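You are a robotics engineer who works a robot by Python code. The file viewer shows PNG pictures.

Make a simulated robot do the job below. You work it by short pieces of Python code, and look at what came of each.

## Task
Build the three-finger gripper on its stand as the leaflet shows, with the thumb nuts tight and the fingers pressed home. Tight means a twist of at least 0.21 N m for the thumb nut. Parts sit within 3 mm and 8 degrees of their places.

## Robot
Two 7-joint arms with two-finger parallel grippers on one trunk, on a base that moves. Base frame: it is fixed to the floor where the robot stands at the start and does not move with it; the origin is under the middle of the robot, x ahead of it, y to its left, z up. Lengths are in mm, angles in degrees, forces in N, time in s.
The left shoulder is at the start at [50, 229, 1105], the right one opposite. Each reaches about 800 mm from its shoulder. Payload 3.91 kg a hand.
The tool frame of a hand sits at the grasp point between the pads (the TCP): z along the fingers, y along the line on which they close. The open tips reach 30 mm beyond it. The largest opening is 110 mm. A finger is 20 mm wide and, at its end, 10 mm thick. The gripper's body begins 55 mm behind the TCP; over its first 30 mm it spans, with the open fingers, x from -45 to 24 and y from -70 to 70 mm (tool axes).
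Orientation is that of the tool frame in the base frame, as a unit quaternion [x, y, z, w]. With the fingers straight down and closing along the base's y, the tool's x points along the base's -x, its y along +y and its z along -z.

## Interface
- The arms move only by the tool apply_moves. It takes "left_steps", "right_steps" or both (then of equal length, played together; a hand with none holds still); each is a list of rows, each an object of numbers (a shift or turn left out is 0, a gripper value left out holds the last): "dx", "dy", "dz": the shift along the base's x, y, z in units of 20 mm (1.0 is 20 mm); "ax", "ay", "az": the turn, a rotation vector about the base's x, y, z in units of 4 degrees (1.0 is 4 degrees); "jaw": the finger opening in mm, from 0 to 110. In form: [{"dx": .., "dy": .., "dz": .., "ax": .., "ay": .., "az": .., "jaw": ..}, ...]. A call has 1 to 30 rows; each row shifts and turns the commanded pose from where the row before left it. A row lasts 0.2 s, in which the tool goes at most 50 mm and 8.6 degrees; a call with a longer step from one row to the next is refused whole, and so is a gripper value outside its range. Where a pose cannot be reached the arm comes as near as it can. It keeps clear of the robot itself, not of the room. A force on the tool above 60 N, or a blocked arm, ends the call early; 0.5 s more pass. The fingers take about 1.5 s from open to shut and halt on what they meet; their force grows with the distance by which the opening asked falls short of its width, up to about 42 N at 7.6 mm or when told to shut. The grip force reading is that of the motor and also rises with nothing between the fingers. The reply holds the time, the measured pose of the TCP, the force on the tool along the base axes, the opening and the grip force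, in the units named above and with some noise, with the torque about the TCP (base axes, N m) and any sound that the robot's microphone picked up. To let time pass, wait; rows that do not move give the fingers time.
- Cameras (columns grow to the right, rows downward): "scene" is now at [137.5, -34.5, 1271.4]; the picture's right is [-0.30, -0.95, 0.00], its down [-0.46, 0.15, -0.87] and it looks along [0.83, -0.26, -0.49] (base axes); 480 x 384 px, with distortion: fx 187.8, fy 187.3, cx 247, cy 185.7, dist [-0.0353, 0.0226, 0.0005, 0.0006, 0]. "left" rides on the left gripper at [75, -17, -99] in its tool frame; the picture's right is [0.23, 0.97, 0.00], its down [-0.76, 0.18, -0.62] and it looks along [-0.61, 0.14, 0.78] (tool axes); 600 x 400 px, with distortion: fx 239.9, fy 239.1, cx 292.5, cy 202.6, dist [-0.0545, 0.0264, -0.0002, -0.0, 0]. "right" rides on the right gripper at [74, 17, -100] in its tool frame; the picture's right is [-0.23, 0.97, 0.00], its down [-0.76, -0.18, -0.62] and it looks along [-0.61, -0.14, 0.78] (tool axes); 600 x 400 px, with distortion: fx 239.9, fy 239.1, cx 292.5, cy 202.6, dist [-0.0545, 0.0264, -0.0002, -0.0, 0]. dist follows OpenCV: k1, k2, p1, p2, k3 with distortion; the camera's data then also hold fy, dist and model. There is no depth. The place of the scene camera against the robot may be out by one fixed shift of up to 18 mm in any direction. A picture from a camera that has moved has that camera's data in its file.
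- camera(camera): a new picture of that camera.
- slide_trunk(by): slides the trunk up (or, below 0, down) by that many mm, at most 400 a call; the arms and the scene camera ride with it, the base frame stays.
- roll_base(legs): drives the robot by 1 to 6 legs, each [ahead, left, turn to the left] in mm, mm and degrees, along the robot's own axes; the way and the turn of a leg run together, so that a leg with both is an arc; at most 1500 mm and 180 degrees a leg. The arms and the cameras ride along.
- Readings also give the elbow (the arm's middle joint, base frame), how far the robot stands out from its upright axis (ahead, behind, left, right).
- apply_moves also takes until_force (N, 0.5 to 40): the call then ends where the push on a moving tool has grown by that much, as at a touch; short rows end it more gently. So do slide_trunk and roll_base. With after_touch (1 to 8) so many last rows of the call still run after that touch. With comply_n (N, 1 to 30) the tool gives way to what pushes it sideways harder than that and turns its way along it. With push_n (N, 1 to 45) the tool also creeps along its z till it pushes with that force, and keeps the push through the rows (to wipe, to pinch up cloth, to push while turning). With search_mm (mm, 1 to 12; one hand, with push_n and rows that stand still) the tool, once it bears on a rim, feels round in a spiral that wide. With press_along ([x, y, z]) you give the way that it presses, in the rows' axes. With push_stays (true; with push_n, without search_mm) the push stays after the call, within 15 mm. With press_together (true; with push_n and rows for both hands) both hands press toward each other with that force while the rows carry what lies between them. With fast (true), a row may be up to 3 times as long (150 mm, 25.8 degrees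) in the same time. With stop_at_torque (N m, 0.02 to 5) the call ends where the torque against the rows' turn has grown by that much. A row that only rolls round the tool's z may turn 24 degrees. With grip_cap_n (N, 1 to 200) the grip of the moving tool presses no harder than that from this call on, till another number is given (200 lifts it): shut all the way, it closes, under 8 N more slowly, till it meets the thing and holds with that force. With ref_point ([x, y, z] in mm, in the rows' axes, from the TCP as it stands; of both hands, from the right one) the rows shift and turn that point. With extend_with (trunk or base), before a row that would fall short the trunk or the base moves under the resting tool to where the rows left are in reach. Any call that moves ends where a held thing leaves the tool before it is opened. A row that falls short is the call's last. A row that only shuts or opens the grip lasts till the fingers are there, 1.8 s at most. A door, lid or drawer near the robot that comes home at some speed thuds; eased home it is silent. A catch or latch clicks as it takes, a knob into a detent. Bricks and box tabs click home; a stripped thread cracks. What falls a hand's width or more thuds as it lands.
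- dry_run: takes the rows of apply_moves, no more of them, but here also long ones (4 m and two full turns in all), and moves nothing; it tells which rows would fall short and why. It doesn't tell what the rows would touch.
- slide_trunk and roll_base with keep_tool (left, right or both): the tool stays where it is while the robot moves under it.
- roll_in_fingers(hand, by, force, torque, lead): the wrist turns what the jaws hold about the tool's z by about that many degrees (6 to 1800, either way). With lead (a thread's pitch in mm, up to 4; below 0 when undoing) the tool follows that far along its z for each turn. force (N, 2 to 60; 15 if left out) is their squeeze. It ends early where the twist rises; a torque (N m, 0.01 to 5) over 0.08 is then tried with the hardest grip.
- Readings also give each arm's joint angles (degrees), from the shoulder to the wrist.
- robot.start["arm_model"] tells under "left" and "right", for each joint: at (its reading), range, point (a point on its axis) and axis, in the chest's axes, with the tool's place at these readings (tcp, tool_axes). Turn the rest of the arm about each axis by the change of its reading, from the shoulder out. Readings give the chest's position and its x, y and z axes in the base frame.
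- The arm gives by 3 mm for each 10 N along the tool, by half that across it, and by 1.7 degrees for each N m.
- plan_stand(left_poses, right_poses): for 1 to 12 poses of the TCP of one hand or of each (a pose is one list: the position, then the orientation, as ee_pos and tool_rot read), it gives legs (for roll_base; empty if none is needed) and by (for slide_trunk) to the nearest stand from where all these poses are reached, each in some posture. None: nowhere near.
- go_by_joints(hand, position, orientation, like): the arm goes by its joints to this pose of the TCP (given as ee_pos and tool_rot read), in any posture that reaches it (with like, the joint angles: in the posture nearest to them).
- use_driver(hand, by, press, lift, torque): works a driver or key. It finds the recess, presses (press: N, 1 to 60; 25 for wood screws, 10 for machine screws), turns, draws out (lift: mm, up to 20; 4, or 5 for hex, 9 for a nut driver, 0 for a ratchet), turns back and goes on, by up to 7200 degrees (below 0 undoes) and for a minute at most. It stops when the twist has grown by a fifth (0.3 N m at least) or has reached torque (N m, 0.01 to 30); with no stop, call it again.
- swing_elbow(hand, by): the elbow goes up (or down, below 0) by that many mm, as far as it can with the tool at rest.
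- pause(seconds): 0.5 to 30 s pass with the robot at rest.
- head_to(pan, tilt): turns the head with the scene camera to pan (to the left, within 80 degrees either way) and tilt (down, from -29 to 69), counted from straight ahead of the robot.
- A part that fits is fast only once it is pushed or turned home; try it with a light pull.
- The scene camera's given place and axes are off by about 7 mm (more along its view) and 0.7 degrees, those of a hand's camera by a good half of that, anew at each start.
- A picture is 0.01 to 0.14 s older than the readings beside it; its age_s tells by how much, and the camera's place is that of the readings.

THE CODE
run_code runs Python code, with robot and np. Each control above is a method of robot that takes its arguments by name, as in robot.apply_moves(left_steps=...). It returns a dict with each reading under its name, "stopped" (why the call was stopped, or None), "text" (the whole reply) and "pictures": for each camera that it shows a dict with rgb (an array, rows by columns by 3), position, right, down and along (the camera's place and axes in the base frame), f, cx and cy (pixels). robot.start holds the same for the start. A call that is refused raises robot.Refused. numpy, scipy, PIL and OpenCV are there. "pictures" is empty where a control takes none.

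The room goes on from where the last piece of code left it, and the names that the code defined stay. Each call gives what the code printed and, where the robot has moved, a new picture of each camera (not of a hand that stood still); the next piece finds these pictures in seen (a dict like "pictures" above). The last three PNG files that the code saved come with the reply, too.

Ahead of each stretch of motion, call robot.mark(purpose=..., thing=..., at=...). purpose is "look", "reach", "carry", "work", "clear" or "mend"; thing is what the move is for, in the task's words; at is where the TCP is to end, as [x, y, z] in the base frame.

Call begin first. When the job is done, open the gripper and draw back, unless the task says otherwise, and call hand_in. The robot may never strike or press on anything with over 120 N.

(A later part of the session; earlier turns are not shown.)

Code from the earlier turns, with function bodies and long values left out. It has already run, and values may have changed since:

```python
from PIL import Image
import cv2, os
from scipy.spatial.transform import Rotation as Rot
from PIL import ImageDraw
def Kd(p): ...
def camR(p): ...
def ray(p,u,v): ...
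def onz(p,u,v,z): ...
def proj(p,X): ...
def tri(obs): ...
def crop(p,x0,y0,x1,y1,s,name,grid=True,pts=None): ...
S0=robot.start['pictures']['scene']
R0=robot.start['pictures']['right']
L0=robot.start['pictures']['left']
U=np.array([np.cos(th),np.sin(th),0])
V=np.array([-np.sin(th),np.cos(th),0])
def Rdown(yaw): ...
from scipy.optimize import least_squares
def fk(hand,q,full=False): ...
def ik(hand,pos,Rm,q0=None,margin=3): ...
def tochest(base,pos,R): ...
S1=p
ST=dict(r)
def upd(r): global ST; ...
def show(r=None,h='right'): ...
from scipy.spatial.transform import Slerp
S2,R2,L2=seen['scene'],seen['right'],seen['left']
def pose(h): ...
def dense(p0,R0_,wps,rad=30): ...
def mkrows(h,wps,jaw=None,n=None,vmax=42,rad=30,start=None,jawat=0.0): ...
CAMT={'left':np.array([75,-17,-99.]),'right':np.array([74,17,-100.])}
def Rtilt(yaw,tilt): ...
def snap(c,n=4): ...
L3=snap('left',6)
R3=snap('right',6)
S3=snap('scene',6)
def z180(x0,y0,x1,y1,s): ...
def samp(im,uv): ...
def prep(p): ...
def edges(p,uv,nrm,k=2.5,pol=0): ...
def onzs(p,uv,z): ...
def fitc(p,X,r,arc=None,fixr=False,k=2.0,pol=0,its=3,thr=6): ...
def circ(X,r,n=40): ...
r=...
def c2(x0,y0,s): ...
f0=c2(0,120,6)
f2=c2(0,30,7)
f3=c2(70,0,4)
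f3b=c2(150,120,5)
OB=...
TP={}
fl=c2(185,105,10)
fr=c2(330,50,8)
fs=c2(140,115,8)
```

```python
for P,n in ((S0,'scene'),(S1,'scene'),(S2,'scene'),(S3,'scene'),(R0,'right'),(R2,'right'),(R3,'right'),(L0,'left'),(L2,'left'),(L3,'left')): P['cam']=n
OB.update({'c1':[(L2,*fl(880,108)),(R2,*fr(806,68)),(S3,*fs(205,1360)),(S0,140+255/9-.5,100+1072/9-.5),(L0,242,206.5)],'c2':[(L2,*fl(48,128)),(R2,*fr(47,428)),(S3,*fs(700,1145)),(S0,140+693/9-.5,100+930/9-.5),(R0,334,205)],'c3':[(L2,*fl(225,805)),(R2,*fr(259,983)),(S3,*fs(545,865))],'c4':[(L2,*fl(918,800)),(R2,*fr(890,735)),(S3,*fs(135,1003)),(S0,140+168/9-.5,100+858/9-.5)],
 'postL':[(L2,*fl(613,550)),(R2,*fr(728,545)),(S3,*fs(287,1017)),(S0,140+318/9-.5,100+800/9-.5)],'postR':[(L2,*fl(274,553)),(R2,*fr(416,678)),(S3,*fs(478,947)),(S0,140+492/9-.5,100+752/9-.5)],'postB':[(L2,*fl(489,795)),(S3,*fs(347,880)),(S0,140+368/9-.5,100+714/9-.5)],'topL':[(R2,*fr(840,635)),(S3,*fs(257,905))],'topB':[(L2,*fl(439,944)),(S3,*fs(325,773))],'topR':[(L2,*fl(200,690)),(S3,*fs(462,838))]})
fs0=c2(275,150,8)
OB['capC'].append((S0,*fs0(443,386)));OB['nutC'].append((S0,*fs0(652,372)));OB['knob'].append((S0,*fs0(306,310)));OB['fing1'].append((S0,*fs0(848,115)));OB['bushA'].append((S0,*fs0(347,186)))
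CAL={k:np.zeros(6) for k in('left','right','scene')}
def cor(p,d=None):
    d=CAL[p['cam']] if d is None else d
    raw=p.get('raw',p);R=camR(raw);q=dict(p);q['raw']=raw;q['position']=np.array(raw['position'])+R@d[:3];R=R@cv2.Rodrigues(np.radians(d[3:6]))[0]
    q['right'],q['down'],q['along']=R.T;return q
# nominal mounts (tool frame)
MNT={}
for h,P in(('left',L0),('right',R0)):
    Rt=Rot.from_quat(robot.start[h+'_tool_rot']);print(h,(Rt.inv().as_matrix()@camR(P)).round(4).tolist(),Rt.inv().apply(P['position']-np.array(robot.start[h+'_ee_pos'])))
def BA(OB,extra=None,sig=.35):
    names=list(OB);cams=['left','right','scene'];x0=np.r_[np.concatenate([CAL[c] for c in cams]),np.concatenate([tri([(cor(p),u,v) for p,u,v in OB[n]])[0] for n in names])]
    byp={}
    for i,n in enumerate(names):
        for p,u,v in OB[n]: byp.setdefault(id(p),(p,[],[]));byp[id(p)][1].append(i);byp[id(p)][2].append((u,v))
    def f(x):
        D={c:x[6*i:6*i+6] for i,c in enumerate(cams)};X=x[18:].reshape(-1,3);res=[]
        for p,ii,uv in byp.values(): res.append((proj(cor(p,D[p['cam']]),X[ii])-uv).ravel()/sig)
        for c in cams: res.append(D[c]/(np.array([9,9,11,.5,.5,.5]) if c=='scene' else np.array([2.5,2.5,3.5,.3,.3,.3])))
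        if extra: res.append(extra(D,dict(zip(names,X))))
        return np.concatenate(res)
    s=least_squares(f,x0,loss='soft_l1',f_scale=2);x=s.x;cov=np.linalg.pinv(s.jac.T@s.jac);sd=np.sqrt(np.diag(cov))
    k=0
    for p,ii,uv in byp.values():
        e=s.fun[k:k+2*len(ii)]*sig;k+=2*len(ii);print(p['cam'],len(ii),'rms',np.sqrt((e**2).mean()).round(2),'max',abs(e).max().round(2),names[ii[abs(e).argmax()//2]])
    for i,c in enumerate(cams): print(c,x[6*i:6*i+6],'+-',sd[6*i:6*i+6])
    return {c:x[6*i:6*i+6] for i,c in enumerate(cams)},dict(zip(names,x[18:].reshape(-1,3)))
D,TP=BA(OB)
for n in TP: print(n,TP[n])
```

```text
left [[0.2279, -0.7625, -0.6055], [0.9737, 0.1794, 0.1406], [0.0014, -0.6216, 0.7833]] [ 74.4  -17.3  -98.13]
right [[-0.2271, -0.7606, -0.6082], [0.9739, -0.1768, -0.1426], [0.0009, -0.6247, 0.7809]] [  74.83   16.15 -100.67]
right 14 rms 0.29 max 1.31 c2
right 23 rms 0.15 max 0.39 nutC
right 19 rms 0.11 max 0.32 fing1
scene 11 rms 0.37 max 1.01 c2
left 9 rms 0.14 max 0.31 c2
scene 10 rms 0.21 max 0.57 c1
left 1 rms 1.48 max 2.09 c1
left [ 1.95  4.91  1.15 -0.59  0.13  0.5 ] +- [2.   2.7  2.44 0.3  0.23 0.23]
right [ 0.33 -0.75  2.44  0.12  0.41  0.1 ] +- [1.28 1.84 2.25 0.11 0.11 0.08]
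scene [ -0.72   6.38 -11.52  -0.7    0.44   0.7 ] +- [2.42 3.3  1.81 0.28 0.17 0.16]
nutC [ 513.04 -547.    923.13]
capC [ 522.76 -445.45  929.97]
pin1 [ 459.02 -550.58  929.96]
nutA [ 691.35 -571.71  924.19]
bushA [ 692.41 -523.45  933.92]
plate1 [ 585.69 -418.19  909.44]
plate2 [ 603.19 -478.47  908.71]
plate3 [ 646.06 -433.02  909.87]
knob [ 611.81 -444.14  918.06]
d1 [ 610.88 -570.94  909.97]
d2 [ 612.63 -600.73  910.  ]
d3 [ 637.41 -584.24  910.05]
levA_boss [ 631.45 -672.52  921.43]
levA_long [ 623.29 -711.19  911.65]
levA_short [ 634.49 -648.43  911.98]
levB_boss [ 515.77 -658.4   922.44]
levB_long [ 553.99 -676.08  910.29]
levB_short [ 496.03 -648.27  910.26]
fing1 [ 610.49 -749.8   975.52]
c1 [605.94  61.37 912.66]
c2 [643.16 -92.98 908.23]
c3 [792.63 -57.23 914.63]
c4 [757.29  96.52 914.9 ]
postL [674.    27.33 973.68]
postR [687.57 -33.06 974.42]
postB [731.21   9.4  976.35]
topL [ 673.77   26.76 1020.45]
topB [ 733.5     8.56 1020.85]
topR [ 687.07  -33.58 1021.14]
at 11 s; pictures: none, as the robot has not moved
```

```python
CAL.update(D)
R3c=cor(R3);R2c=cor(R2);S0c=cor(S0)
PP=dict(cam=(TP['d1']+TP['d2']+TP['d3'])/3,bushA=TP['bushA'],bushB=onz(R3c,*f3(207,780),934),bushC=onz(R3c,*f3(126,656),934),levA=TP['levA_boss'],levB=TP['levB_boss'],levC=onz(R3c,*f3(398,735),922),
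 pin1=TP['pin1'],pin2=onz(R3c,*f3(519,431),930),pin3=onz(R3c,*f3(420,490),930),plate=TP['knob'],nutA=TP['nutA'],nutB=onz(R2c,*f2(1083,329),923.5),nutC=TP['nutC'],
 fing1=TP['fing1'],fing2=onz(S0c,*fs0(938,113),975.5),fing3=onz(S0c,*fs0(1035,117),975.5),capA=onz(R2c,*f2(1054,1040),930),capB=onz(S0c,*fs0(1177,280),930),capC=TP['capC'])
for n,X in PP.items(): print(n,X,round(X@U),round(X@V))
for (u,v) in [(0,111),(150,124),(320,142),(420,152),(590,165)]:
    X=onz(cor(R0),u,v,900);print(X,X@U)
C=np.array([697.5,1.2,975])
tg=[(PP[n]+[0,0,dz],-45) for n in ['nutA','fing3','capB','bushB','nutB'] for dz in (15,90)]+[(C+[dx,dy,z],0) for dx,dy,z in [(60,40,30),(60,40,160),(-55,55,30),(-55,55,160)]]
for u in (185,215,245):
  for hd in (-8,0,8):
    out=[]
    for v in (-30,0,30,60):
        b=u*U+v*V;base=[b[0],b[1],hd,1150]
        es=[ik('right',*tochest(base,p,Rdown(y).as_matrix()))[1] for p,y in tg]
        out.append((round(max(es[:10])),round(max(es[10:]))))
    print(u,hd,out)
```

```text
cam [ 620.31 -585.31  910.01] 780 -345
bushA [ 692.41 -523.45  933.92] 827 -262
bushB [ 418.08 -785.5   934.  ] 656 -601
bushC [ 378.05 -747.96  934.  ] 606 -579
levA [ 631.45 -672.52  921.43] 820 -423
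levB [ 515.77 -658.4   922.44] 706 -448
levC [ 465.37 -726.34  922.  ] 681 -529
pin1 [ 459.02 -550.58  929.96] 616 -366
pin2 [ 445.   -587.93  930.  ] 616 -406
pin3 [ 430.27 -625.2   930.  ] 614 -446
plate [ 611.81 -444.14  918.06] 725 -214
nutA [ 691.35 -571.71  924.19] 843 -308
nutB [ 529.48 -368.61  923.5 ] 622 -171
nutC [ 513.04 -547.    923.13] 666 -344
fing1 [ 610.49 -749.8   975.52] 826 -503
fing2 [ 594.39 -791.98  975.5 ] 825 -548
fing3 [ 575.11 -832.37  975.5 ] 820 -593
capA [ 694.81 -481.35  930.  ] 816 -222
capB [ 488.16 -826.92  930.  ] 736 -617
capC [ 522.76 -445.45  929.97] 641 -245
[ 335.59 -578.01  900.  ] 509.2889857555332
[ 406.66 -363.35  900.  ] 504.625454786147
[502.77 -99.27 900.  ] 507.0643365026855
[561.03  71.1  900.  ] 505.1177367365043
[661.77 383.61 900.  ] 495.7621146576293
185 -8 [(39, 81), (52, 62), (67, 44), (81, 26)]
185 0 [(32, 51), (47, 33), (62, 15), (77, 0)]
185 8 [(30, 25), (46, 8), (61, 0), (77, 0)]
215 -8 [(24, 72), (39, 52), (53, 33), (69, 15)]
215 0 [(19, 41), (35, 22), (50, 4), (66, 0)]
215 8 [(20, 14), (36, 0), (53, 0), (69, 0)]
245 -8 [(11, 64), (26, 44), (42, 24), (57, 5)]
245 0 [(8, 33), (24, 13), (40, 0), (56, 0)]
245 8 [(12, 4), (26, 0), (43, 0), (66, 0)]
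at 11 s; pictures: none, as the robot has not moved
```

```python
def reach(base,p,R):
    best=1e9
    for q0 in (None,[100,30,-80,50,-60,90,-60],[137.7,87.1,-110.1,104.1,-80.5,110,-126.3]):
        best=min(best,ik('right',*tochest(base,p,R),q0=q0,margin=2)[1])
        if best<.5:break
    return best
st={'ctr':C+[0,0,20],'ctrHi':C+[0,0,110],'pB':C+[35,8,100],'pL':C+[-24,26,100],'fB':C+[73,2,150],'fL':C+[-38,62,150]}
for u,v,hd,z in [(225,20,0,1130),(225,20,8,1130),(225,0,8,1130),(225,-20,12,1130),(225,40,0,1130),(225,-10,0,1130)]:
    b=u*U+v*V;base=[b[0],b[1],hd,z]
    o={n:round(reach(base,X+[0,0,70],Rdown(-45).as_matrix())) for n,X in PP.items()};o.update({n:round(reach(base,X,Rdown(0).as_matrix())) for n,X in st.items()})
    print((u,v,hd),b[:2],{k:x for k,x in o.items() if x>0})
```

```text
(225, 20, 0) [218.77 -56.25] {'bushB': 8, 'fing2': 18, 'fing3': 39, 'capB': 26}
(225, 20, 8) [218.77 -56.25] {'bushB': 17, 'bushC': 7, 'fing2': 19, 'fing3': 43, 'capB': 32}
(225, 0, 8) [212.09 -75.11] {'bushB': 7, 'fing2': 8, 'fing3': 32, 'capB': 21}
(225, -20, 12) [205.42 -93.96] {'bushB': 2, 'fing2': 2, 'fing3': 22, 'capB': 14}
(225, 40, 0) [225.45 -37.4 ] {'bushB': 19, 'bushC': 6, 'fing1': 6, 'fing2': 29, 'fing3': 50, 'capB': 36}
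(225, -10, 0) [208.76 -84.53] {'fing2': 3, 'fing3': 24, 'capB': 10, 'fB': 16}
at 11 s; pictures: none, as the robot has not moved
```

```python
def rect(p,X,half,s,name=None,rot=0,pts=None):
    # top-down rectified view of plane z=X[2]; up = +x, left = +y
    n=int(2*half*s);g=(np.arange(n)+.5)/s-half;gx,gy=np.meshgrid(-g,-g,indexing='ij')
    W=np.c_[X[0]+gx.ravel(),X[1]+gy.ravel(),np.full(n*n,X[2])]
    K,d=Kd(p);c=(W-np.array(p['position']))@camR(p);x=c[:,0]/c[:,2];y=c[:,1]/c[:,2];r2=x*x+y*y;k=1+d[0]*r2+d[1]*r2*r2
    u=K[0,0]*(x*k+2*d[2]*x*y+d[3]*(r2+2*x*x))+K[0,2];v=K[1,1]*(y*k+d[2]*(r2+2*y*y)+2*d[3]*x*y)+K[1,2]
    I=Image.fromarray(cv2.remap(p['rgb'],u.reshape(n,n).astype(np.float32),v.reshape(n,n).astype(np.float32),cv2.INTER_CUBIC));dr=ImageDraw.Draw(I)
    for t in range(-int(half//5)*5,int(half)+1,5):
        q=(half-t)*s;dr.line([q,0,q,6],fill=(255,255,0));dr.text((q+2,6),str(t),fill=(255,255,0));dr.line([0,q,6,q],fill=(255,255,0));dr.text((8,q-5),str(t),fill=(255,255,0))
    if pts is not None:
        for P in pts:
            a=(half-(P[1]-X[1]))*s;b=(half-(P[0]-X[0]))*s;dr.ellipse([a-1.2,b-1.2,a+1.2,b+1.2],fill=(255,0,255))
    if name:I.save(name)
    return I
def tile(ims,name):
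    W=Image.new('RGB',(sum(i.width for i in ims),max(i.height for i in ims)));x=0
    for i in ims: W.paste(i,(x,0));x+=i.width
    W.save(name)
f=fitc(R3c,PP['cam'],23);print(f['X'],f['r'],f['rms'])
tile([rect(R3c,PP['cam'],30,12),rect(cor(L2),C+[0,0,0],50,7.2)],'a.png')
# observer pose of the left hand
dt=np.array([-0.465,-0.876,1.078]);dt/=np.linalg.norm(dt)
az,el=np.radians(-80),np.radians(20);vd=np.array([np.cos(az)*np.cos(el),np.sin(az)*np.cos(el),-np.sin(el)])
Rb=Rtilt(-35,50);a=Rb.apply(dt);ax=np.cross(a,vd);RLo=Rot.from_rotvec(ax/np.linalg.norm(ax)*np.arccos(a@vd))*Rb
camo=C+[0,0,25]-275*vd;pLo=camo-RLo.apply(CAMT['left']);print(camo,pLo,RLo.as_matrix())
for pt in ([0,0,30],[-45,-70,-55],[24,-70,-55],[-45,-70,-130],[75,-17,-99]): print(pt,pLo+RLo.apply(pt)-C)
print(ik('left',*tochest([213,-88,3,1165],pLo,RLo.as_matrix()),q0=ST['left_joint angles']))
```

```text
[ 620.72 -585.4   910.01] 25.044175503720922 0.14922468723758797
[ 652.63  255.69 1094.06] [ 756.1   187.62 1074.7 ] [[-0.52  0.66  0.54]
 [ 0.51  0.75 -0.43]
 [-0.69  0.05 -0.72]]
[0, 0, 30] [ 74.69 173.43  77.97]
[-45, -70, -55] [  6.07 135.23 167.31]
[24, -70, -55] [-29.88 170.11 119.85]
[-45, -70, -130] [-34.17 167.7  221.64]
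[75, -17, -99] [-44.87 254.49 119.06]
(array([100.46,  62.92, -94.98,  99.39, 100.29, -50.15, -10.89]), np.float64(0.07785344458304506))
at 11 s; pictures: a.png
```

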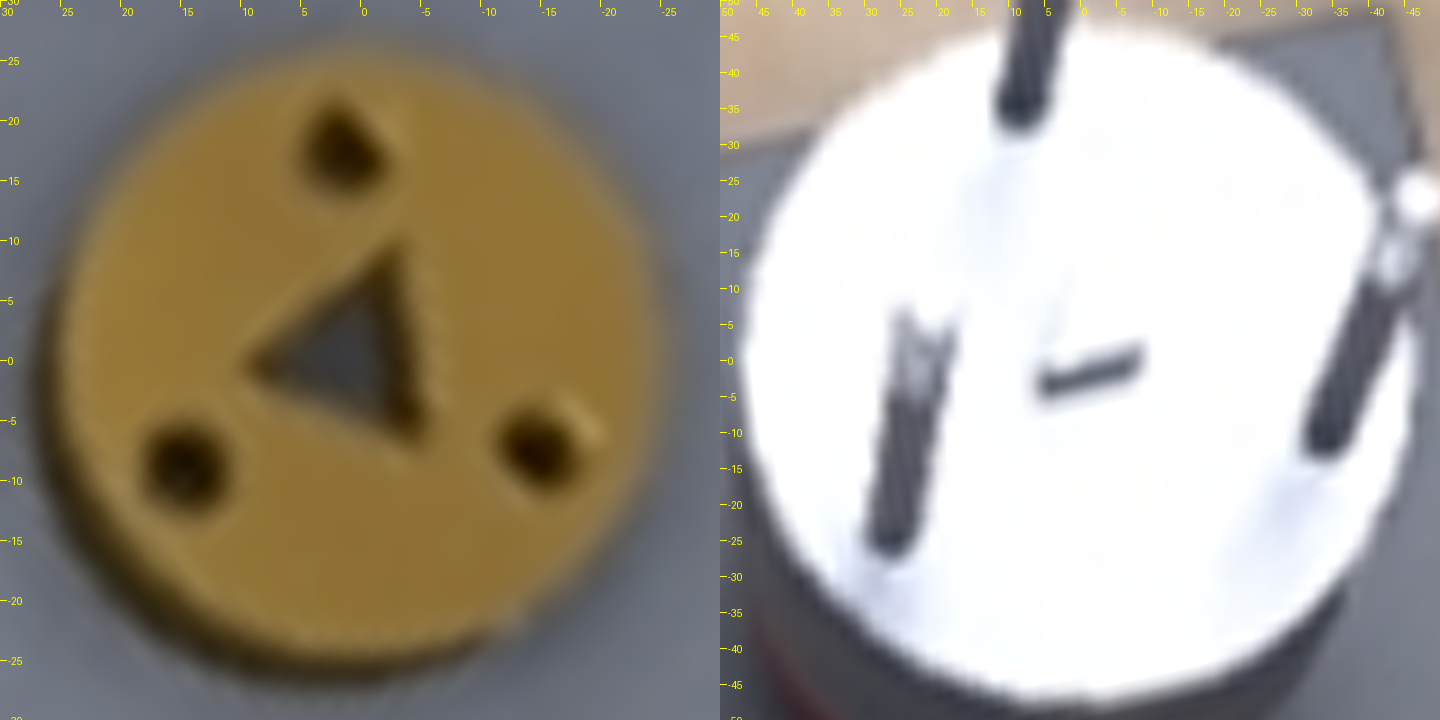

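```python
def move(h,wps,jaw=None,vmax=42,rad=30,jawat=0.0,start=None,**kw):
    rows=mkrows(h,wps,jaw=jaw,vmax=vmax,rad=rad,jawat=jawat,start=start)
    r=upd(robot.apply_moves(**{h+'_steps':rows},**kw));show(r,h)
    if r['stopped'] or 'sound' in r['text'] or 'short' in r['text']: print(r['text'])
    return r
def mark(purpose,thing,at): robot.mark(purpose=purpose,thing=thing,at=[float(round(x,1)) for x in at])
az,el=np.radians(-80),np.radians(18);vd=np.array([np.cos(az)*np.cos(el),np.sin(az)*np.cos(el),-np.sin(el)])
Rb=Rtilt(-35,50);a=Rb.apply(dt);ax=np.cross(a,vd);RLo=Rot.from_rotvec(ax/np.linalg.norm(ax)*np.arccos(a@vd))*Rb
camo=C+[0,0,25]-305*vd;pLo=camo-RLo.apply(CAMT['left'])
pH=np.array([620.7,-585.4,975.])
mark('reach','crank disc',pH)
r=upd(robot.roll_base(legs=[[30,-56,3]]));print(r['t'],r['robot x, y, heading'],r['chest position'],r['stopped'])
wl=[(pLo+[-10,-60,80],None),(pLo,RLo)];wl[0]=(wl[0][0],Slerp([0,1],Rot.concatenate([pose('left')[1],RLo]))(.7))
wr=[(pH+[0,0,40],Rdown(-22)),(pH,None)]
n=max(len(mkrows('left',wl)),len(mkrows('right',wr)))
a=mkrows('left',wl,n=n,jaw=30);b=mkrows('right',wr,n=n,jaw=72)
d=robot.dry_run(left_steps=a,right_steps=b)['text'];print(d)
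if 'every row' in d:
    r=upd(robot.apply_moves(left_steps=a,right_steps=b));print(r['text'])
```

```text
14.6 [211.4, -78.5, 2.6] [207.9, -78.8, 1167.0] stopped in leg 1: the robot was blocked (the scanner: something stands in the base's way); the commanded pose is now the measured one
every row is in reach
t: 17.4
left_ee_pos: [752.1, 218.9, 1077.6]
left_tool_rot: [0.333, 0.861, -0.125, 0.365]
left_contact_force: [0.4, -0.9, -0.2]
left_torque: [0.01, -0.03, 0.01]
left_opening: 29.9
left_grasp_force: 0.0
left_joint angles: [97.4, 66.4, -91.5, 97.8, 103.7, -50.4, -16.3]
left_elbow: [376.0, 433.2, 1184.0]
right_ee_pos: [621.5, -586.3, 976.9]
right_tool_rot: [0.191, 0.982, 0.003, 0.001]
right_contact_force: [-0.3, -0.4, 0.6]
right_torque: [0.02, -0.02, 0.0]
right_opening: 72.0
right_grasp_force: 0.0
right_joint angles: [117.7, 85.5, -120.0, 92.2, -87.8, 87.4, -149.3]
right_elbow: [322.3, -609.8, 1174.5]
left joints allow a turn about the tool's z of: [150.0, -190.0]
right joints allow a turn about the tool's z of: [320.0, -20.0]
trunk travel left (down, up): [-386.0, 117.0]
robot x, y, heading: [211.4, -78.5, 2.6]
stands out: [594.0, 295.0, 566.0, 588.0]
chest position: [208.0, -78.9, 1167.1]
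chest axes: [[0.9991, 0.0423, -0.0001], [-0.0423, 0.9991, 0.0001], [0.0001, -0.0001, 1.0]]
head pan, tilt: [-15.0, 30.1]
stops so far: 1
at 17 s; pictures: scene, right, left
```

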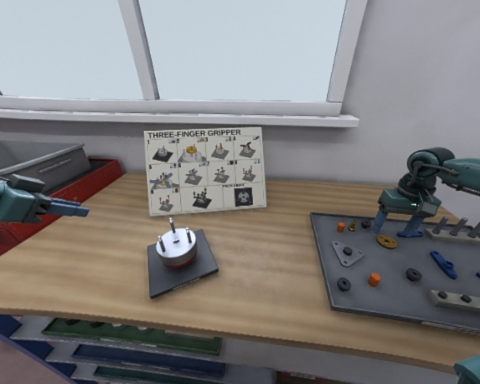

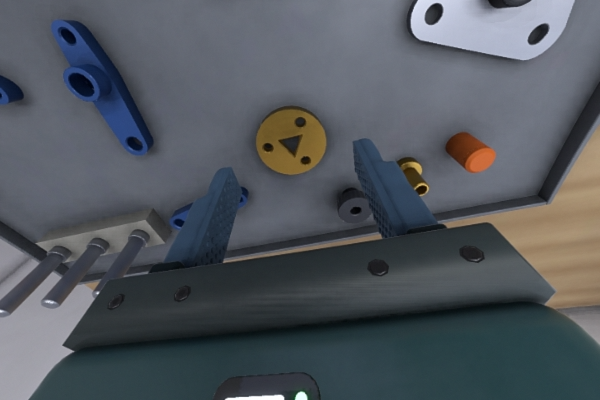

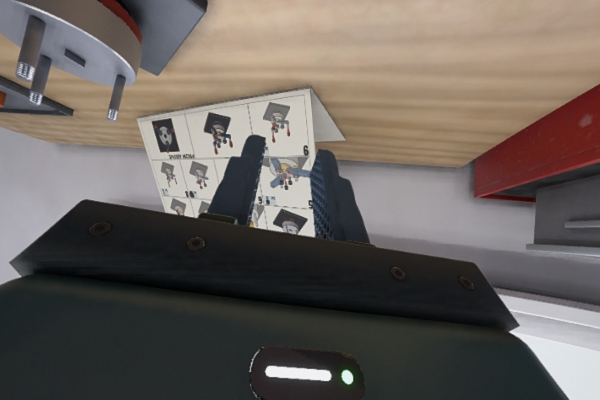

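```python
_snap=snap
def snap(c,n=4):
    p=_snap(c,n);p['cam']=c;p['open']={h:ST[h+'_opening'] for h in('left','right')};return p
R4=snap('right');L4=snap('left');S4=snap('scene')
t,Rt=pose('right');print(Rt.inv().apply(R4['position']-t))
crop(R4,200,90,400,240,8,'a.png');crop(R4,0,0,200,330,4,'b.png');crop(R4,380,0,600,230,6,'c.png')
```

```text
[ 73.54  17.01 -96.76]
at 17 s; pictures: a.png, b.png, c.png
```

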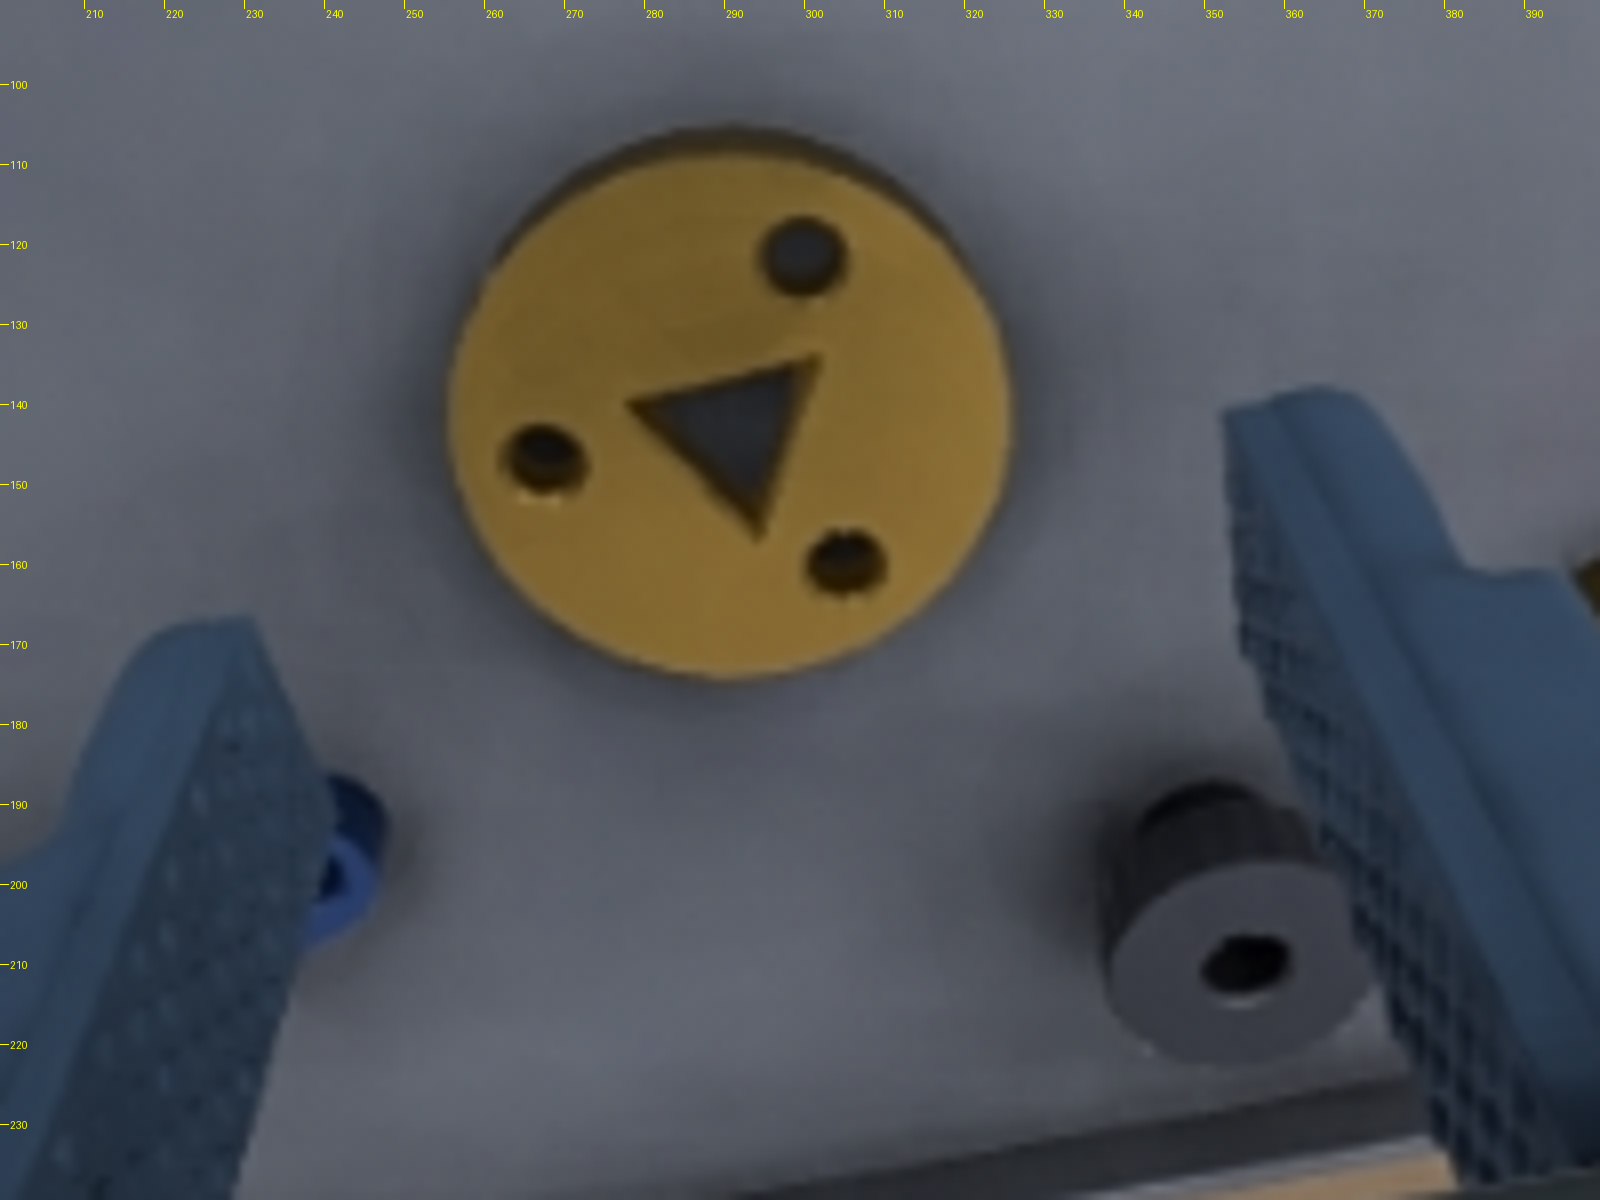

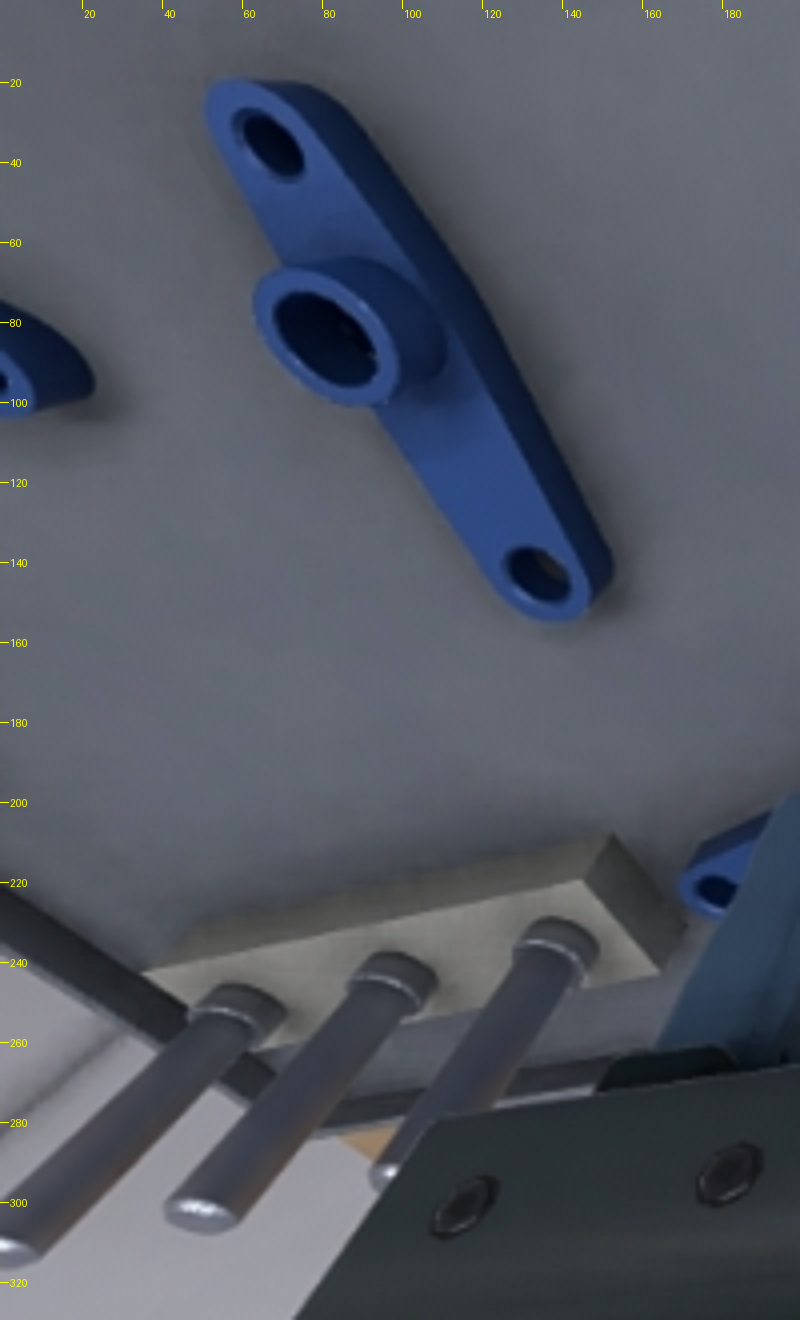

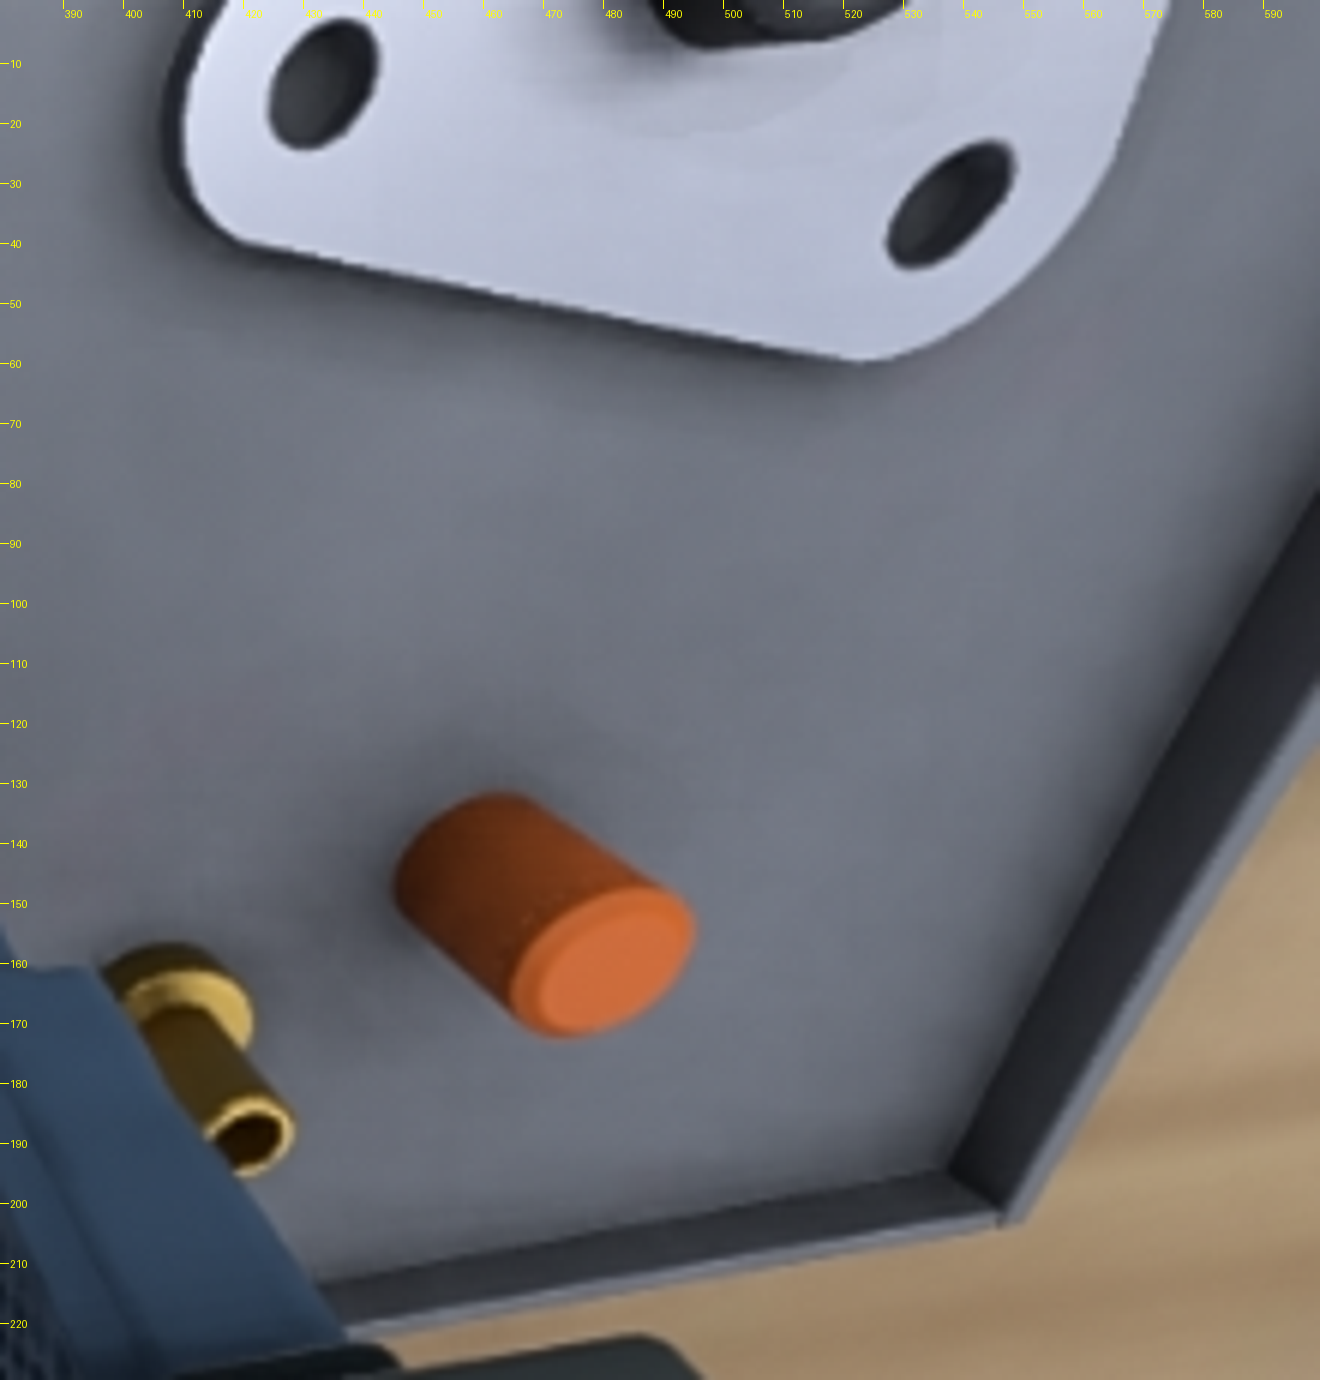

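```python
fa=c2(200,90,8);fb=c2(0,0,4);fc=c2(380,0,6)
for n,uv in dict(d1=fa(803,256),d2=fa(544,459),d3=fa(845,564),nutA=fa(1247,967),levB_boss=fb(326,338),levB_long=fb(537,575),levB_short=fb(269,145),levA_long=fb(716,891),plate2=fc(323,84),plate3=fc(950,205),bushA=fc(250,1137)).items(): OB[n].append((R4,*uv))
OB['capA']=[(R2,*f2(1054,1040)),(R4,*fc(612,967))]
OB['fing2']=[(R0,*f0(33,892)),(R4,*fb(200,1216))]
OB['fing1'].append((R4,*fb(397,1177)))
R0['tcp']={'right':(np.array(robot.start['right_ee_pos']),Rot.from_quat(robot.start['right_tool_rot']))}
R2['tcp']={'right':(np.array([579.5,-156.5,1243.9]),Rot.from_quat([0.002,1.0,0.001,0.0]))}
for P in(R0,R2,R3,R4):
    t,Rt=P['tcp']['right'];M=Rt.inv().as_matrix()@camR(P)
    if P is R0:M0=M
    print(Rt.inv().apply(P['position']-t),np.degrees(Rot.from_matrix(M@M0.T).as_rotvec()))
OBr={n:[o for o in v if o[0]['cam']=='right'] for n,v in OB.items()};OBr={n:v for n,v in OBr.items() if len(v)>1 and n not in('c1','c2')}
print('camera data');D1,T1=BA(OBr)
alt={}
for P in(R0,R2,R3,R4):
    t,Rt=P['tcp']['right'];q={k:v for k,v in P.items()};q['position']=t+Rt.apply([74,17,-100]);q['right'],q['down'],q['along']=(Rt.as_matrix()@M0).T;alt[id(P)]=q
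print('tcp data');D2,T2=BA({n:[(alt[id(p)],u,v) for p,u,v in o] for n,o in OBr.items()})
for n in T1: print(n,T1[n],T2[n])
```

```text
[  74.83   16.15 -100.67] [0. 0. 0.]
[ 73.66  15.41 -99.77] [0.   0.03 0.07]
[  72.99   15.45 -100.33] [-0.05  0.15  0.14]
[ 73.54  17.01 -96.76] [ 0.07 -0.02  0.22]
camera data
right 14 rms 0.19 max 0.46 fing2
right 17 rms 0.19 max 0.6 capA
right 19 rms 0.19 max 0.53 fing1
right 14 rms 0.14 max 0.53 levA_long
left [-0.  0.  0.  0.  0.  0.] +- [2.5 2.5 3.5 0.3 0.3 0.3]
right [ 3.75  0.09  0.15 -0.08  0.34 -0.07] +- [0.86 1.9  2.36 0.04 0.03 0.06]
scene [-0.  0. -0.  0. -0. -0.] +- [ 9.   9.  11.   0.5  0.5  0.5]
tcp data
right 14 rms 0.24 max 0.5 fing2
right 17 rms 0.25 max 0.55 pin1
right 19 rms 0.33 max 0.79 pin1
right 14 rms 0.14 max 0.57 levA_long
left [0. 0. 0. 0. 0. 0.] +- [2.5 2.5 3.5 0.3 0.3 0.3]
right [ 7.4   0.21  0.72 -0.32  0.03 -0.23] +- [0.92 1.92 2.37 0.04 0.03 0.07]
scene [-0. -0.  0. -0.  0. -0.] +- [ 9.   9.  11.   0.5  0.5  0.5]
nutC [ 514.97 -545.08  927.03] [ 517.6  -543.08  929.69]
capC [ 524.58 -443.93  932.73] [ 527.29 -442.63  933.89]
pin1 [ 461.   -548.77  933.73] [ 463.73 -547.04  936.03]
nutA [ 693.54 -570.01  928.16] [ 695.59 -567.68  931.32]
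bushA [ 693.73 -521.1   938.27] [ 695.58 -518.73  941.14]
plate1 [ 587.47 -416.63  912.22] [ 590.15 -415.6   912.4 ]
plate2 [ 605.16 -476.71  912.16] [ 607.08 -474.75  914.76]
plate3 [ 648.5  -431.6   912.15] [ 650.08 -429.75  914.77]
knob [ 613.59 -442.48  920.94] [ 616.17 -441.26  921.61]
d1 [ 612.5  -568.57  914.39] [ 614.7  -566.52  917.38]
d2 [ 614.19 -597.77  915.04] [ 616.44 -595.68  918.28]
d3 [ 638.93 -581.71  914.61] [ 641.08 -579.56  917.83]
levA_boss [ 633.1  -669.5   926.63] [ 634.89 -665.98  931.31]
levA_long [ 624.65 -708.59  916.79] [ 626.69 -705.26  921.75]
levA_short [ 636.17 -645.66  916.97] [ 638.08 -642.59  921.27]
levB_boss [ 517.91 -655.55  926.84] [ 520.48 -653.06  931.06]
levB_long [ 555.97 -673.55  915.22] [ 558.42 -671.3   919.16]
levB_short [ 498.26 -646.18  914.54] [ 500.83 -643.99  918.58]
fing1 [ 609.21 -740.23  984.48] [ 611.23 -735.84  989.44]
capA [ 697.54 -479.63  934.51] [ 699.55 -477.2   937.  ]
fing2 [ 595.4  -786.04  983.05] [ 598.47 -786.24  986.51]
at 17 s; pictures: none, as the robot has not moved
```

```python
Ms=[P['tcp']['right'][1].inv().as_matrix()@camR(P) for P in(R0,R2,R3,R4)];M0=Rot.from_matrix(Ms).mean().as_matrix();print(M0.round(4).tolist())
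FT=[((10,36,30),fa(1222,408)),((10,-36,30),fa(252,616)),((-10,36,30),fa(1240,655)),((-10,-36,30),fa(337,825)),((10,55,30),f3b(1185,72)),((10,-55,30),f3b(265,265)),((-10,-55,30),f3b(328,385)),((-10,55,30),f3b(1184,215))]
def toolcam(h,d,M=None,t=None):
    q={k:R4[k] for k in('f','fy','cx','cy','dist')};q['position']=np.array([74,17,-100.]);q['right'],q['down'],q['along']=M0.T;return cor(q,d)
for free in (0,1):
  def f(x):
    q=toolcam('right',np.r_[x[:3],D1['right'][3:]]);X=np.array([a for a,b in FT],float)
    if free: X[:,0]*=x[3];X[:,1]+=np.sign(X[:,1])*x[4]
    return (proj(q,X)-[b for a,b in FT]).ravel()
  s=least_squares(f,[0,0,0,1,0]);print(s.x,s.fun.round(2),toolcam('right',np.r_[s.x[:3],D1['right'][3:]])['position'])
```

```text
[[-0.229, -0.7607, -0.6074], [0.9734, -0.1782, -0.1438], [0.0011, -0.6241, 0.7813]]
[-0.66 -1.19  4.8   1.    0.  ] [-0.26  0.01 -0.18 -0.6  -0.   -0.86  0.83 -0.55  0.05 -0.41 -0.62 -0.35  0.35  0.84 -0.08  1.99] [ 72.14  15.88 -95.51]
[-0.65 -1.02  3.78  0.98  0.39] [ 0.01  0.39 -0.24 -0.18  0.17 -1.37  0.44 -0.92  0.03  0.04 -0.43  0.01  0.12  0.44 -0.09  1.51] [ 72.63  16.   -96.41]
at 17 s; pictures: none, as the robot has not moved
```

```python
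def BA2(OB,prior,sig=.25,sp=(.7,.06),extra=None,verbose=True):
    names=list(OB);cams=['left','right','scene'];byp={}
    for i,n in enumerate(names):
        for p,u,v in OB[n]: byp.setdefault(id(p),(p,[],[]));byp[id(p)][1].append(i);byp[id(p)][2].append((u,v))
    L=list(byp.values());npic=len(L);o=18+6*npic
    x0=np.r_[np.concatenate([CAL[c] for c in cams]),np.zeros(6*npic),np.concatenate([tri([(cor(p),u,v) for p,u,v in OB[n]])[0] for n in names])]
    def f(x):
        D={c:x[6*i:6*i+6] for i,c in enumerate(cams)};X=x[o:].reshape(-1,3);res=[];E=x[18:o].reshape(-1,6)
        for (p,ii,uv),e in zip(L,E): res.append((proj(cor(p,D[p['cam']]+e),X[ii])-uv).ravel()/(sig if p['cam']!='scene' else sig*1.3))
        for c in cams: res.append((D[c]-prior[c][0])/prior[c][1])
        res.append((E/np.repeat(sp,3)).ravel())
        if extra: res.append(extra(D,dict(zip(names,X))))
        return np.concatenate(res)
    s=least_squares(f,x0,loss='soft_l1',f_scale=2);x=s.x;sd=np.sqrt(np.diag(np.linalg.pinv(s.jac.T@s.jac)));k=0
    for (p,ii,uv),e6 in zip(L,x[18:o].reshape(-1,6)):
        e=s.fun[k:k+2*len(ii)]*sig;k+=2*len(ii)
        if verbose:print(p['cam'],len(ii),'rms',np.sqrt((e**2).mean()).round(2),'max',abs(e).max().round(2),names[ii[abs(e).argmax()//2]],e6)
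    for i,c in enumerate(cams): print(c,x[6*i:6*i+6],'+-',sd[6*i:6*i+6])
    return {c:x[6*i:6*i+6] for i,c in enumerate(cams)},dict(zip(names,x[o:].reshape(-1,3)))
PR={'left':(np.zeros(6),np.array([2.5,2.5,3.5,.3,.3,.3])),'right':(np.array([-.65,-1.1,4.3,0,0,0]),np.array([.5,.5,.8,.3,.3,.3])),'scene':(np.zeros(6),np.array([9,9,11,.5,.5,.5]))}
def flat(D,X):
    g=[['d1','d2','d3'],['plate1','plate2','plate3'],['nutA','nutC'],['capA','capC'],['levA_boss','levB_boss'],['levA_long','levA_short','levB_long','levB_short'],['c1','c2','c3','c4'],['postL','postR','postB'],['topL','topR','topB'],['fing1','fing2']]
    return np.array([(X[a]-X[s[0]])[2]/.3 for s in g for a in s[1:] if a in X and s[0] in X])
D,TP=BA2(OB,PR,extra=flat)
for n in TP: print(n,TP[n])
```

```text
right 15 rms 0.23 max 0.58 fing2 [ 0.25  0.47 -0.3  -0.01  0.01  0.07]
right 24 rms 0.19 max 0.61 capA [-0.27 -0.76  0.67  0.01 -0.01 -0.01]
right 19 rms 0.16 max 0.45 fing1 [ 0.3   0.76  0.08 -0.06 -0.01  0.03]
scene 11 rms 0.22 max 0.67 c1 [ 0.3   0.61 -0.14 -0.04  0.02 -0.04]
right 14 rms 0.11 max 0.32 levA_long [-0.33 -0.64 -0.42  0.06  0.02 -0.1 ]
left 9 rms 0.19 max 0.5 c1 [ 1.42  0.71  0.26 -0.03  0.08  0.  ]
scene 10 rms 0.19 max 0.67 c1 [-0.29 -0.54  0.1   0.03 -0.01  0.04]
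left 1 rms 0.23 max 0.31 c1 [-1.33 -0.42 -0.2   0.03 -0.08  0.01]
left [ 0.43  3.81  1.45 -0.21  0.07  0.18] +- [1.85 2.02 1.88 0.22 0.2  0.18]
right [-0.67 -1.17  4.28  0.17  0.2  -0.01] +- [0.49 0.49 0.77 0.12 0.1  0.12]
scene [  1.72  10.36 -11.34  -0.59   0.41   0.17] +- [2.18 2.83 1.53 0.26 0.19 0.15]
nutC [ 512.21 -548.87  923.5 ]
capC [ 522.06 -447.83  929.69]
pin1 [ 458.39 -552.5   930.24]
nutA [ 690.42 -574.25  923.56]
bushA [ 690.74 -525.41  933.7 ]
plate1 [ 584.92 -420.88  908.21]
plate2 [ 602.21 -480.96  908.21]
plate3 [ 645.47 -436.03  908.15]
knob [ 610.88 -446.75  917.14]
d1 [ 609.38 -572.62  910.52]
d2 [ 611.19 -601.97  910.6 ]
d3 [ 635.74 -585.78  910.51]
levA_boss [ 629.77 -673.39  922.51]
levA_long [ 621.84 -713.87  911.23]
levA_short [ 633.52 -651.04  911.34]
levB_boss [ 514.88 -659.83  922.56]
levB_long [ 552.91 -677.49  911.19]
levB_short [ 495.39 -649.94  911.07]
fing1 [ 607.09 -747.06  978.58]
c1 [606.23  59.83 905.17]
c2 [642.62 -95.66 905.01]
c3 [796.44 -59.54 905.24]
c4 [760.13  96.25 905.2 ]
postL [675.    25.77 967.  ]
postR [689.3  -35.12 967.06]
postB [735.19   7.98 967.06]
topL [ 674.74   25.21 1014.24]
topB [ 735.95    7.47 1014.23]
topR [ 689.6   -35.57 1014.25]
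capA [ 694.64 -483.93  929.83]
fing2 [ 592.65 -790.24  978.48]
at 17 s; pictures: none, as the robot has not moved
```

```python
CAL.update(D)
def tcpc(p):
    raw=p.get('raw',p);R=camR(raw)@M0.T;return np.array(raw['position'])-R@np.array([74,17,-100.]),Rot.from_matrix(R)
def now():
    return tcpc(robot.camera(camera='right')['pictures']['right'])
def fitpoly(p,X,ang,verts,k=2.,its=4,free_scale=True,pol=0,use=None,m=.15):
    # fit planar polygon (verts in own frame) : x,y,angle,scale
    x=np.array([X[0],X[1],ang,1.]);Vv=np.array(verts,float);n=len(Vv);E=[i for i in range(n) if use is None or i in use]
    def W(x):
        c,s=np.cos(np.radians(x[2])),np.sin(np.radians(x[2]));return x[:2]+x[3]*Vv@np.array([[c,s],[-s,c]])
    for it in range(its):
        w=W(x);Q=[];I=[]
        for i in E:
            a,b=w[i],w[(i+1)%n];t=np.linspace(m,1-m,14);P=np.c_[a+t[:,None]*(b-a),np.full(14,X[2])];d=np.r_[(b-a)/np.linalg.norm(b-a),0];o=np.array([d[1],-d[0],0])
            uv=proj(p,P);tg_=proj(p,P+.05*d)-uv;nn=np.c_[tg_[:,1],-tg_[:,0]];nn/=np.linalg.norm(nn,axis=1)[:,None];nn*=np.sign(((proj(p,P+.1*o)-uv)*nn).sum(1))[:,None]
            q,mm=edges(p,uv,nn,k if it==0 else 1.2,pol);ok=mm>5
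            if ok.any():Q.append(onzs(p,q[ok],X[2])[:,:2]);I+=[i]*ok.sum()
        Q=np.concatenate(Q);I=np.array(I)
        def f(y):
            w=W(y if free_scale else np.r_[y[:3],1]);a=w[I];b=w[(I+1)%n];d=(b-a)/np.linalg.norm(b-a,axis=1)[:,None];return (Q-a)[:,0]*d[:,1]-(Q-a)[:,1]*d[:,0]
        s=least_squares(f,x,loss='cauchy',f_scale=.2);x=s.x
    return x,float(np.median(abs(s.fun))),np.c_[W(x),np.full(n,X[2])]
TRI=[[np.cos(a),np.sin(a)] for a in np.radians([0,120,240])]
p=cor(R4);z=911
f=fitc(p,[619,-587,z],25);print(f['X'],f['r'],f['rms']);Xd=f['X']
x,e,w=fitpoly(p,Xd,-22,np.array(TRI)*10.3,pol=1);print(x,e)
pts=[circ(Xd,f['r']),w]
for n in('d1','d2','d3'):
    g=fitc(p,[*TP[n][:2],z],3.7,pol=1);d=g['X']-Xd;print(g['r'],np.linalg.norm(d),np.degrees(np.arctan2(d[1],d[0])));pts.append(circ(g['X'],g['r'],16))
for zz in(904,905,906):
    g=fitc(p,[*Xd[:2],zz],f['r'],arc=(-50,50),fixr=True,k=1.2,pol=1);print(zz,g['X']-Xd)
print(now()[0],pose('right')[0],now()[1].as_quat().round(4).tolist())
rect(p,Xd,32,14,'a.png',pts=np.concatenate(pts))
```

```text
[ 620.01 -587.33  911.  ] 24.811560385100524 0.0701813268265277
[ 619.88 -586.72  -21.63    1.01] 0.08182338820644963
3.5409297456659097 17.465759932272945 123.87455593186888
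3.4502558908678247 16.554102369551682 -118.25247758971679
3.5157948204924954 16.513045352291872 5.302686480605389
904 [-0.13  0.18 -7.  ]
905 [-0.35  0.33 -6.  ]
906 [-0.57  0.47 -5.  ]
[ 621.91 -586.71  973.75] [ 621.5 -586.3  976.9] [0.1919, 0.9814, 0.0024, 0.0014]
at 17 s; pictures: a.png
```

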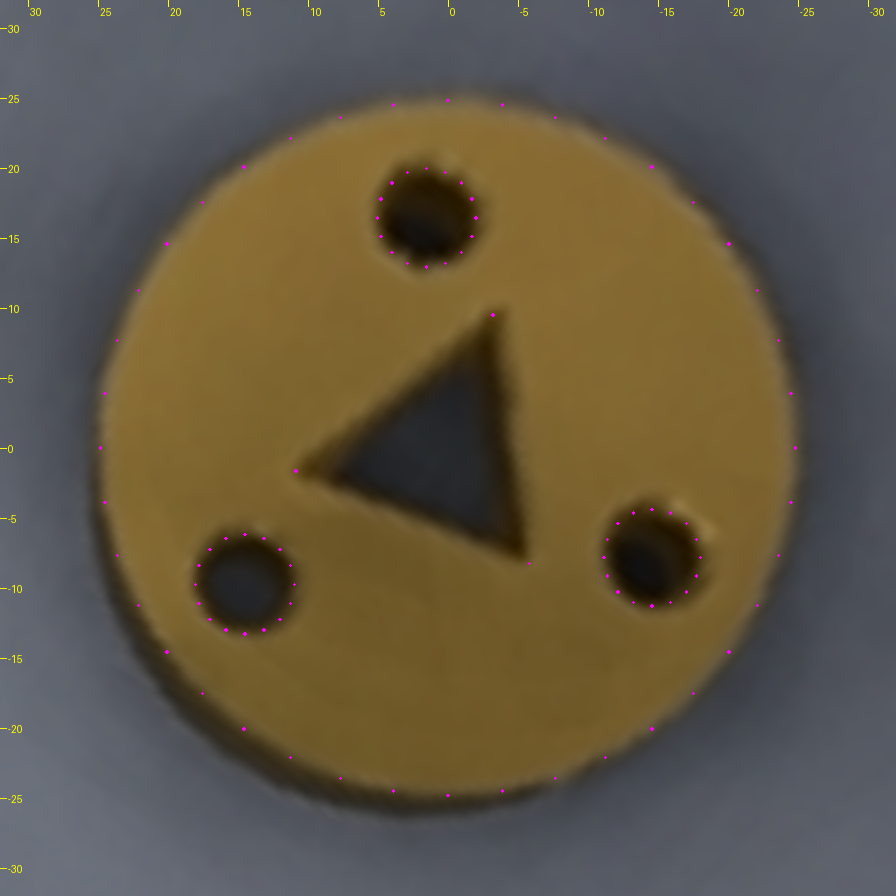

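```python
def rowsto(wps,**kw): return mkrows('right',wps,start=now(),**kw)
def rep(r):
    t,Rt=now();z=Rt.apply([0,0,1]);x=Rt.apply([-1,0,0])
    ex=[l for l in r['text'].split('\n') if not l.startswith(('left','right_','right joints','trunk','robot x','stands','chest','head','t:'))]
    print('t',r['t'],'tcpc',t,'rd',r['right_ee_pos'],'yaw %.2f'%np.degrees(np.arctan2(x[1],x[0])),'lean',np.degrees(z[:2]),'F',r.get('right_mean force',r['right_contact_force']),'T',r['right_torque'],'open',r['right_opening'],'g',r['right_grasp_force'],'j7',r['right_joint angles'][6],ex)
def run(rows,**kw):
    r=upd(robot.apply_moves(right_steps=rows,**kw));rep(r);return r
def go(wps,jaw=None,vmax=42,rad=30,jawat=0.,**kw):
    return run(rowsto(wps,jaw=jaw,vmax=vmax,rad=rad,jawat=jawat),**kw)
def zrows(dz,step): 
    n=int(np.ceil(abs(dz)/step));return [dict(dz=dz/n/20)]*n
G=np.array([619.8,-586.9,935.]);mark('reach','crank disc',G)
go([(G+[0,0,4],Rdown(-21.6))],jaw=62,vmax=20)
R5=snap('right')
p=cor(R5);x,e,w=fitpoly(p,[*G[:2],911],-22,np.array(TRI)*10.3,pol=1);print(x,e)
crop(R5,200,90,400,240,6,'a.png',pts=proj(p,np.r_[w,circ([*x[:2],911],24.8)]))
```

```text
t 18.5 tcpc [ 621.41 -586.85  944.31] rd [621.0, -585.5, 943.6] yaw -21.59 lean [0.03 0.17] F [-1.1, 0.4, 7.6] T [0.21, -0.1, 0.01] open 61.8 g 0.0 j7 -149.7 ['stops so far: 1']
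Traceback (most recent call last):
  File "code26", line 16, in <module>
    p=cor(R5);x,e,w=fitpoly(p,[*G[:2],911],-22,np.array(TRI)*10.3,pol=1);print(x,e)
                    ~~~~~~~^^^^^^^^^^^^^^^^^^^^^^^^^^^^^^^^^^^^^^^^^^^^^
  File "code25", line 19, in fitpoly
    Q=np.concatenate(Q);I=np.array(I)
ValueError: need at least one array to concatenate
at 18 s; pictures: scene, right
```

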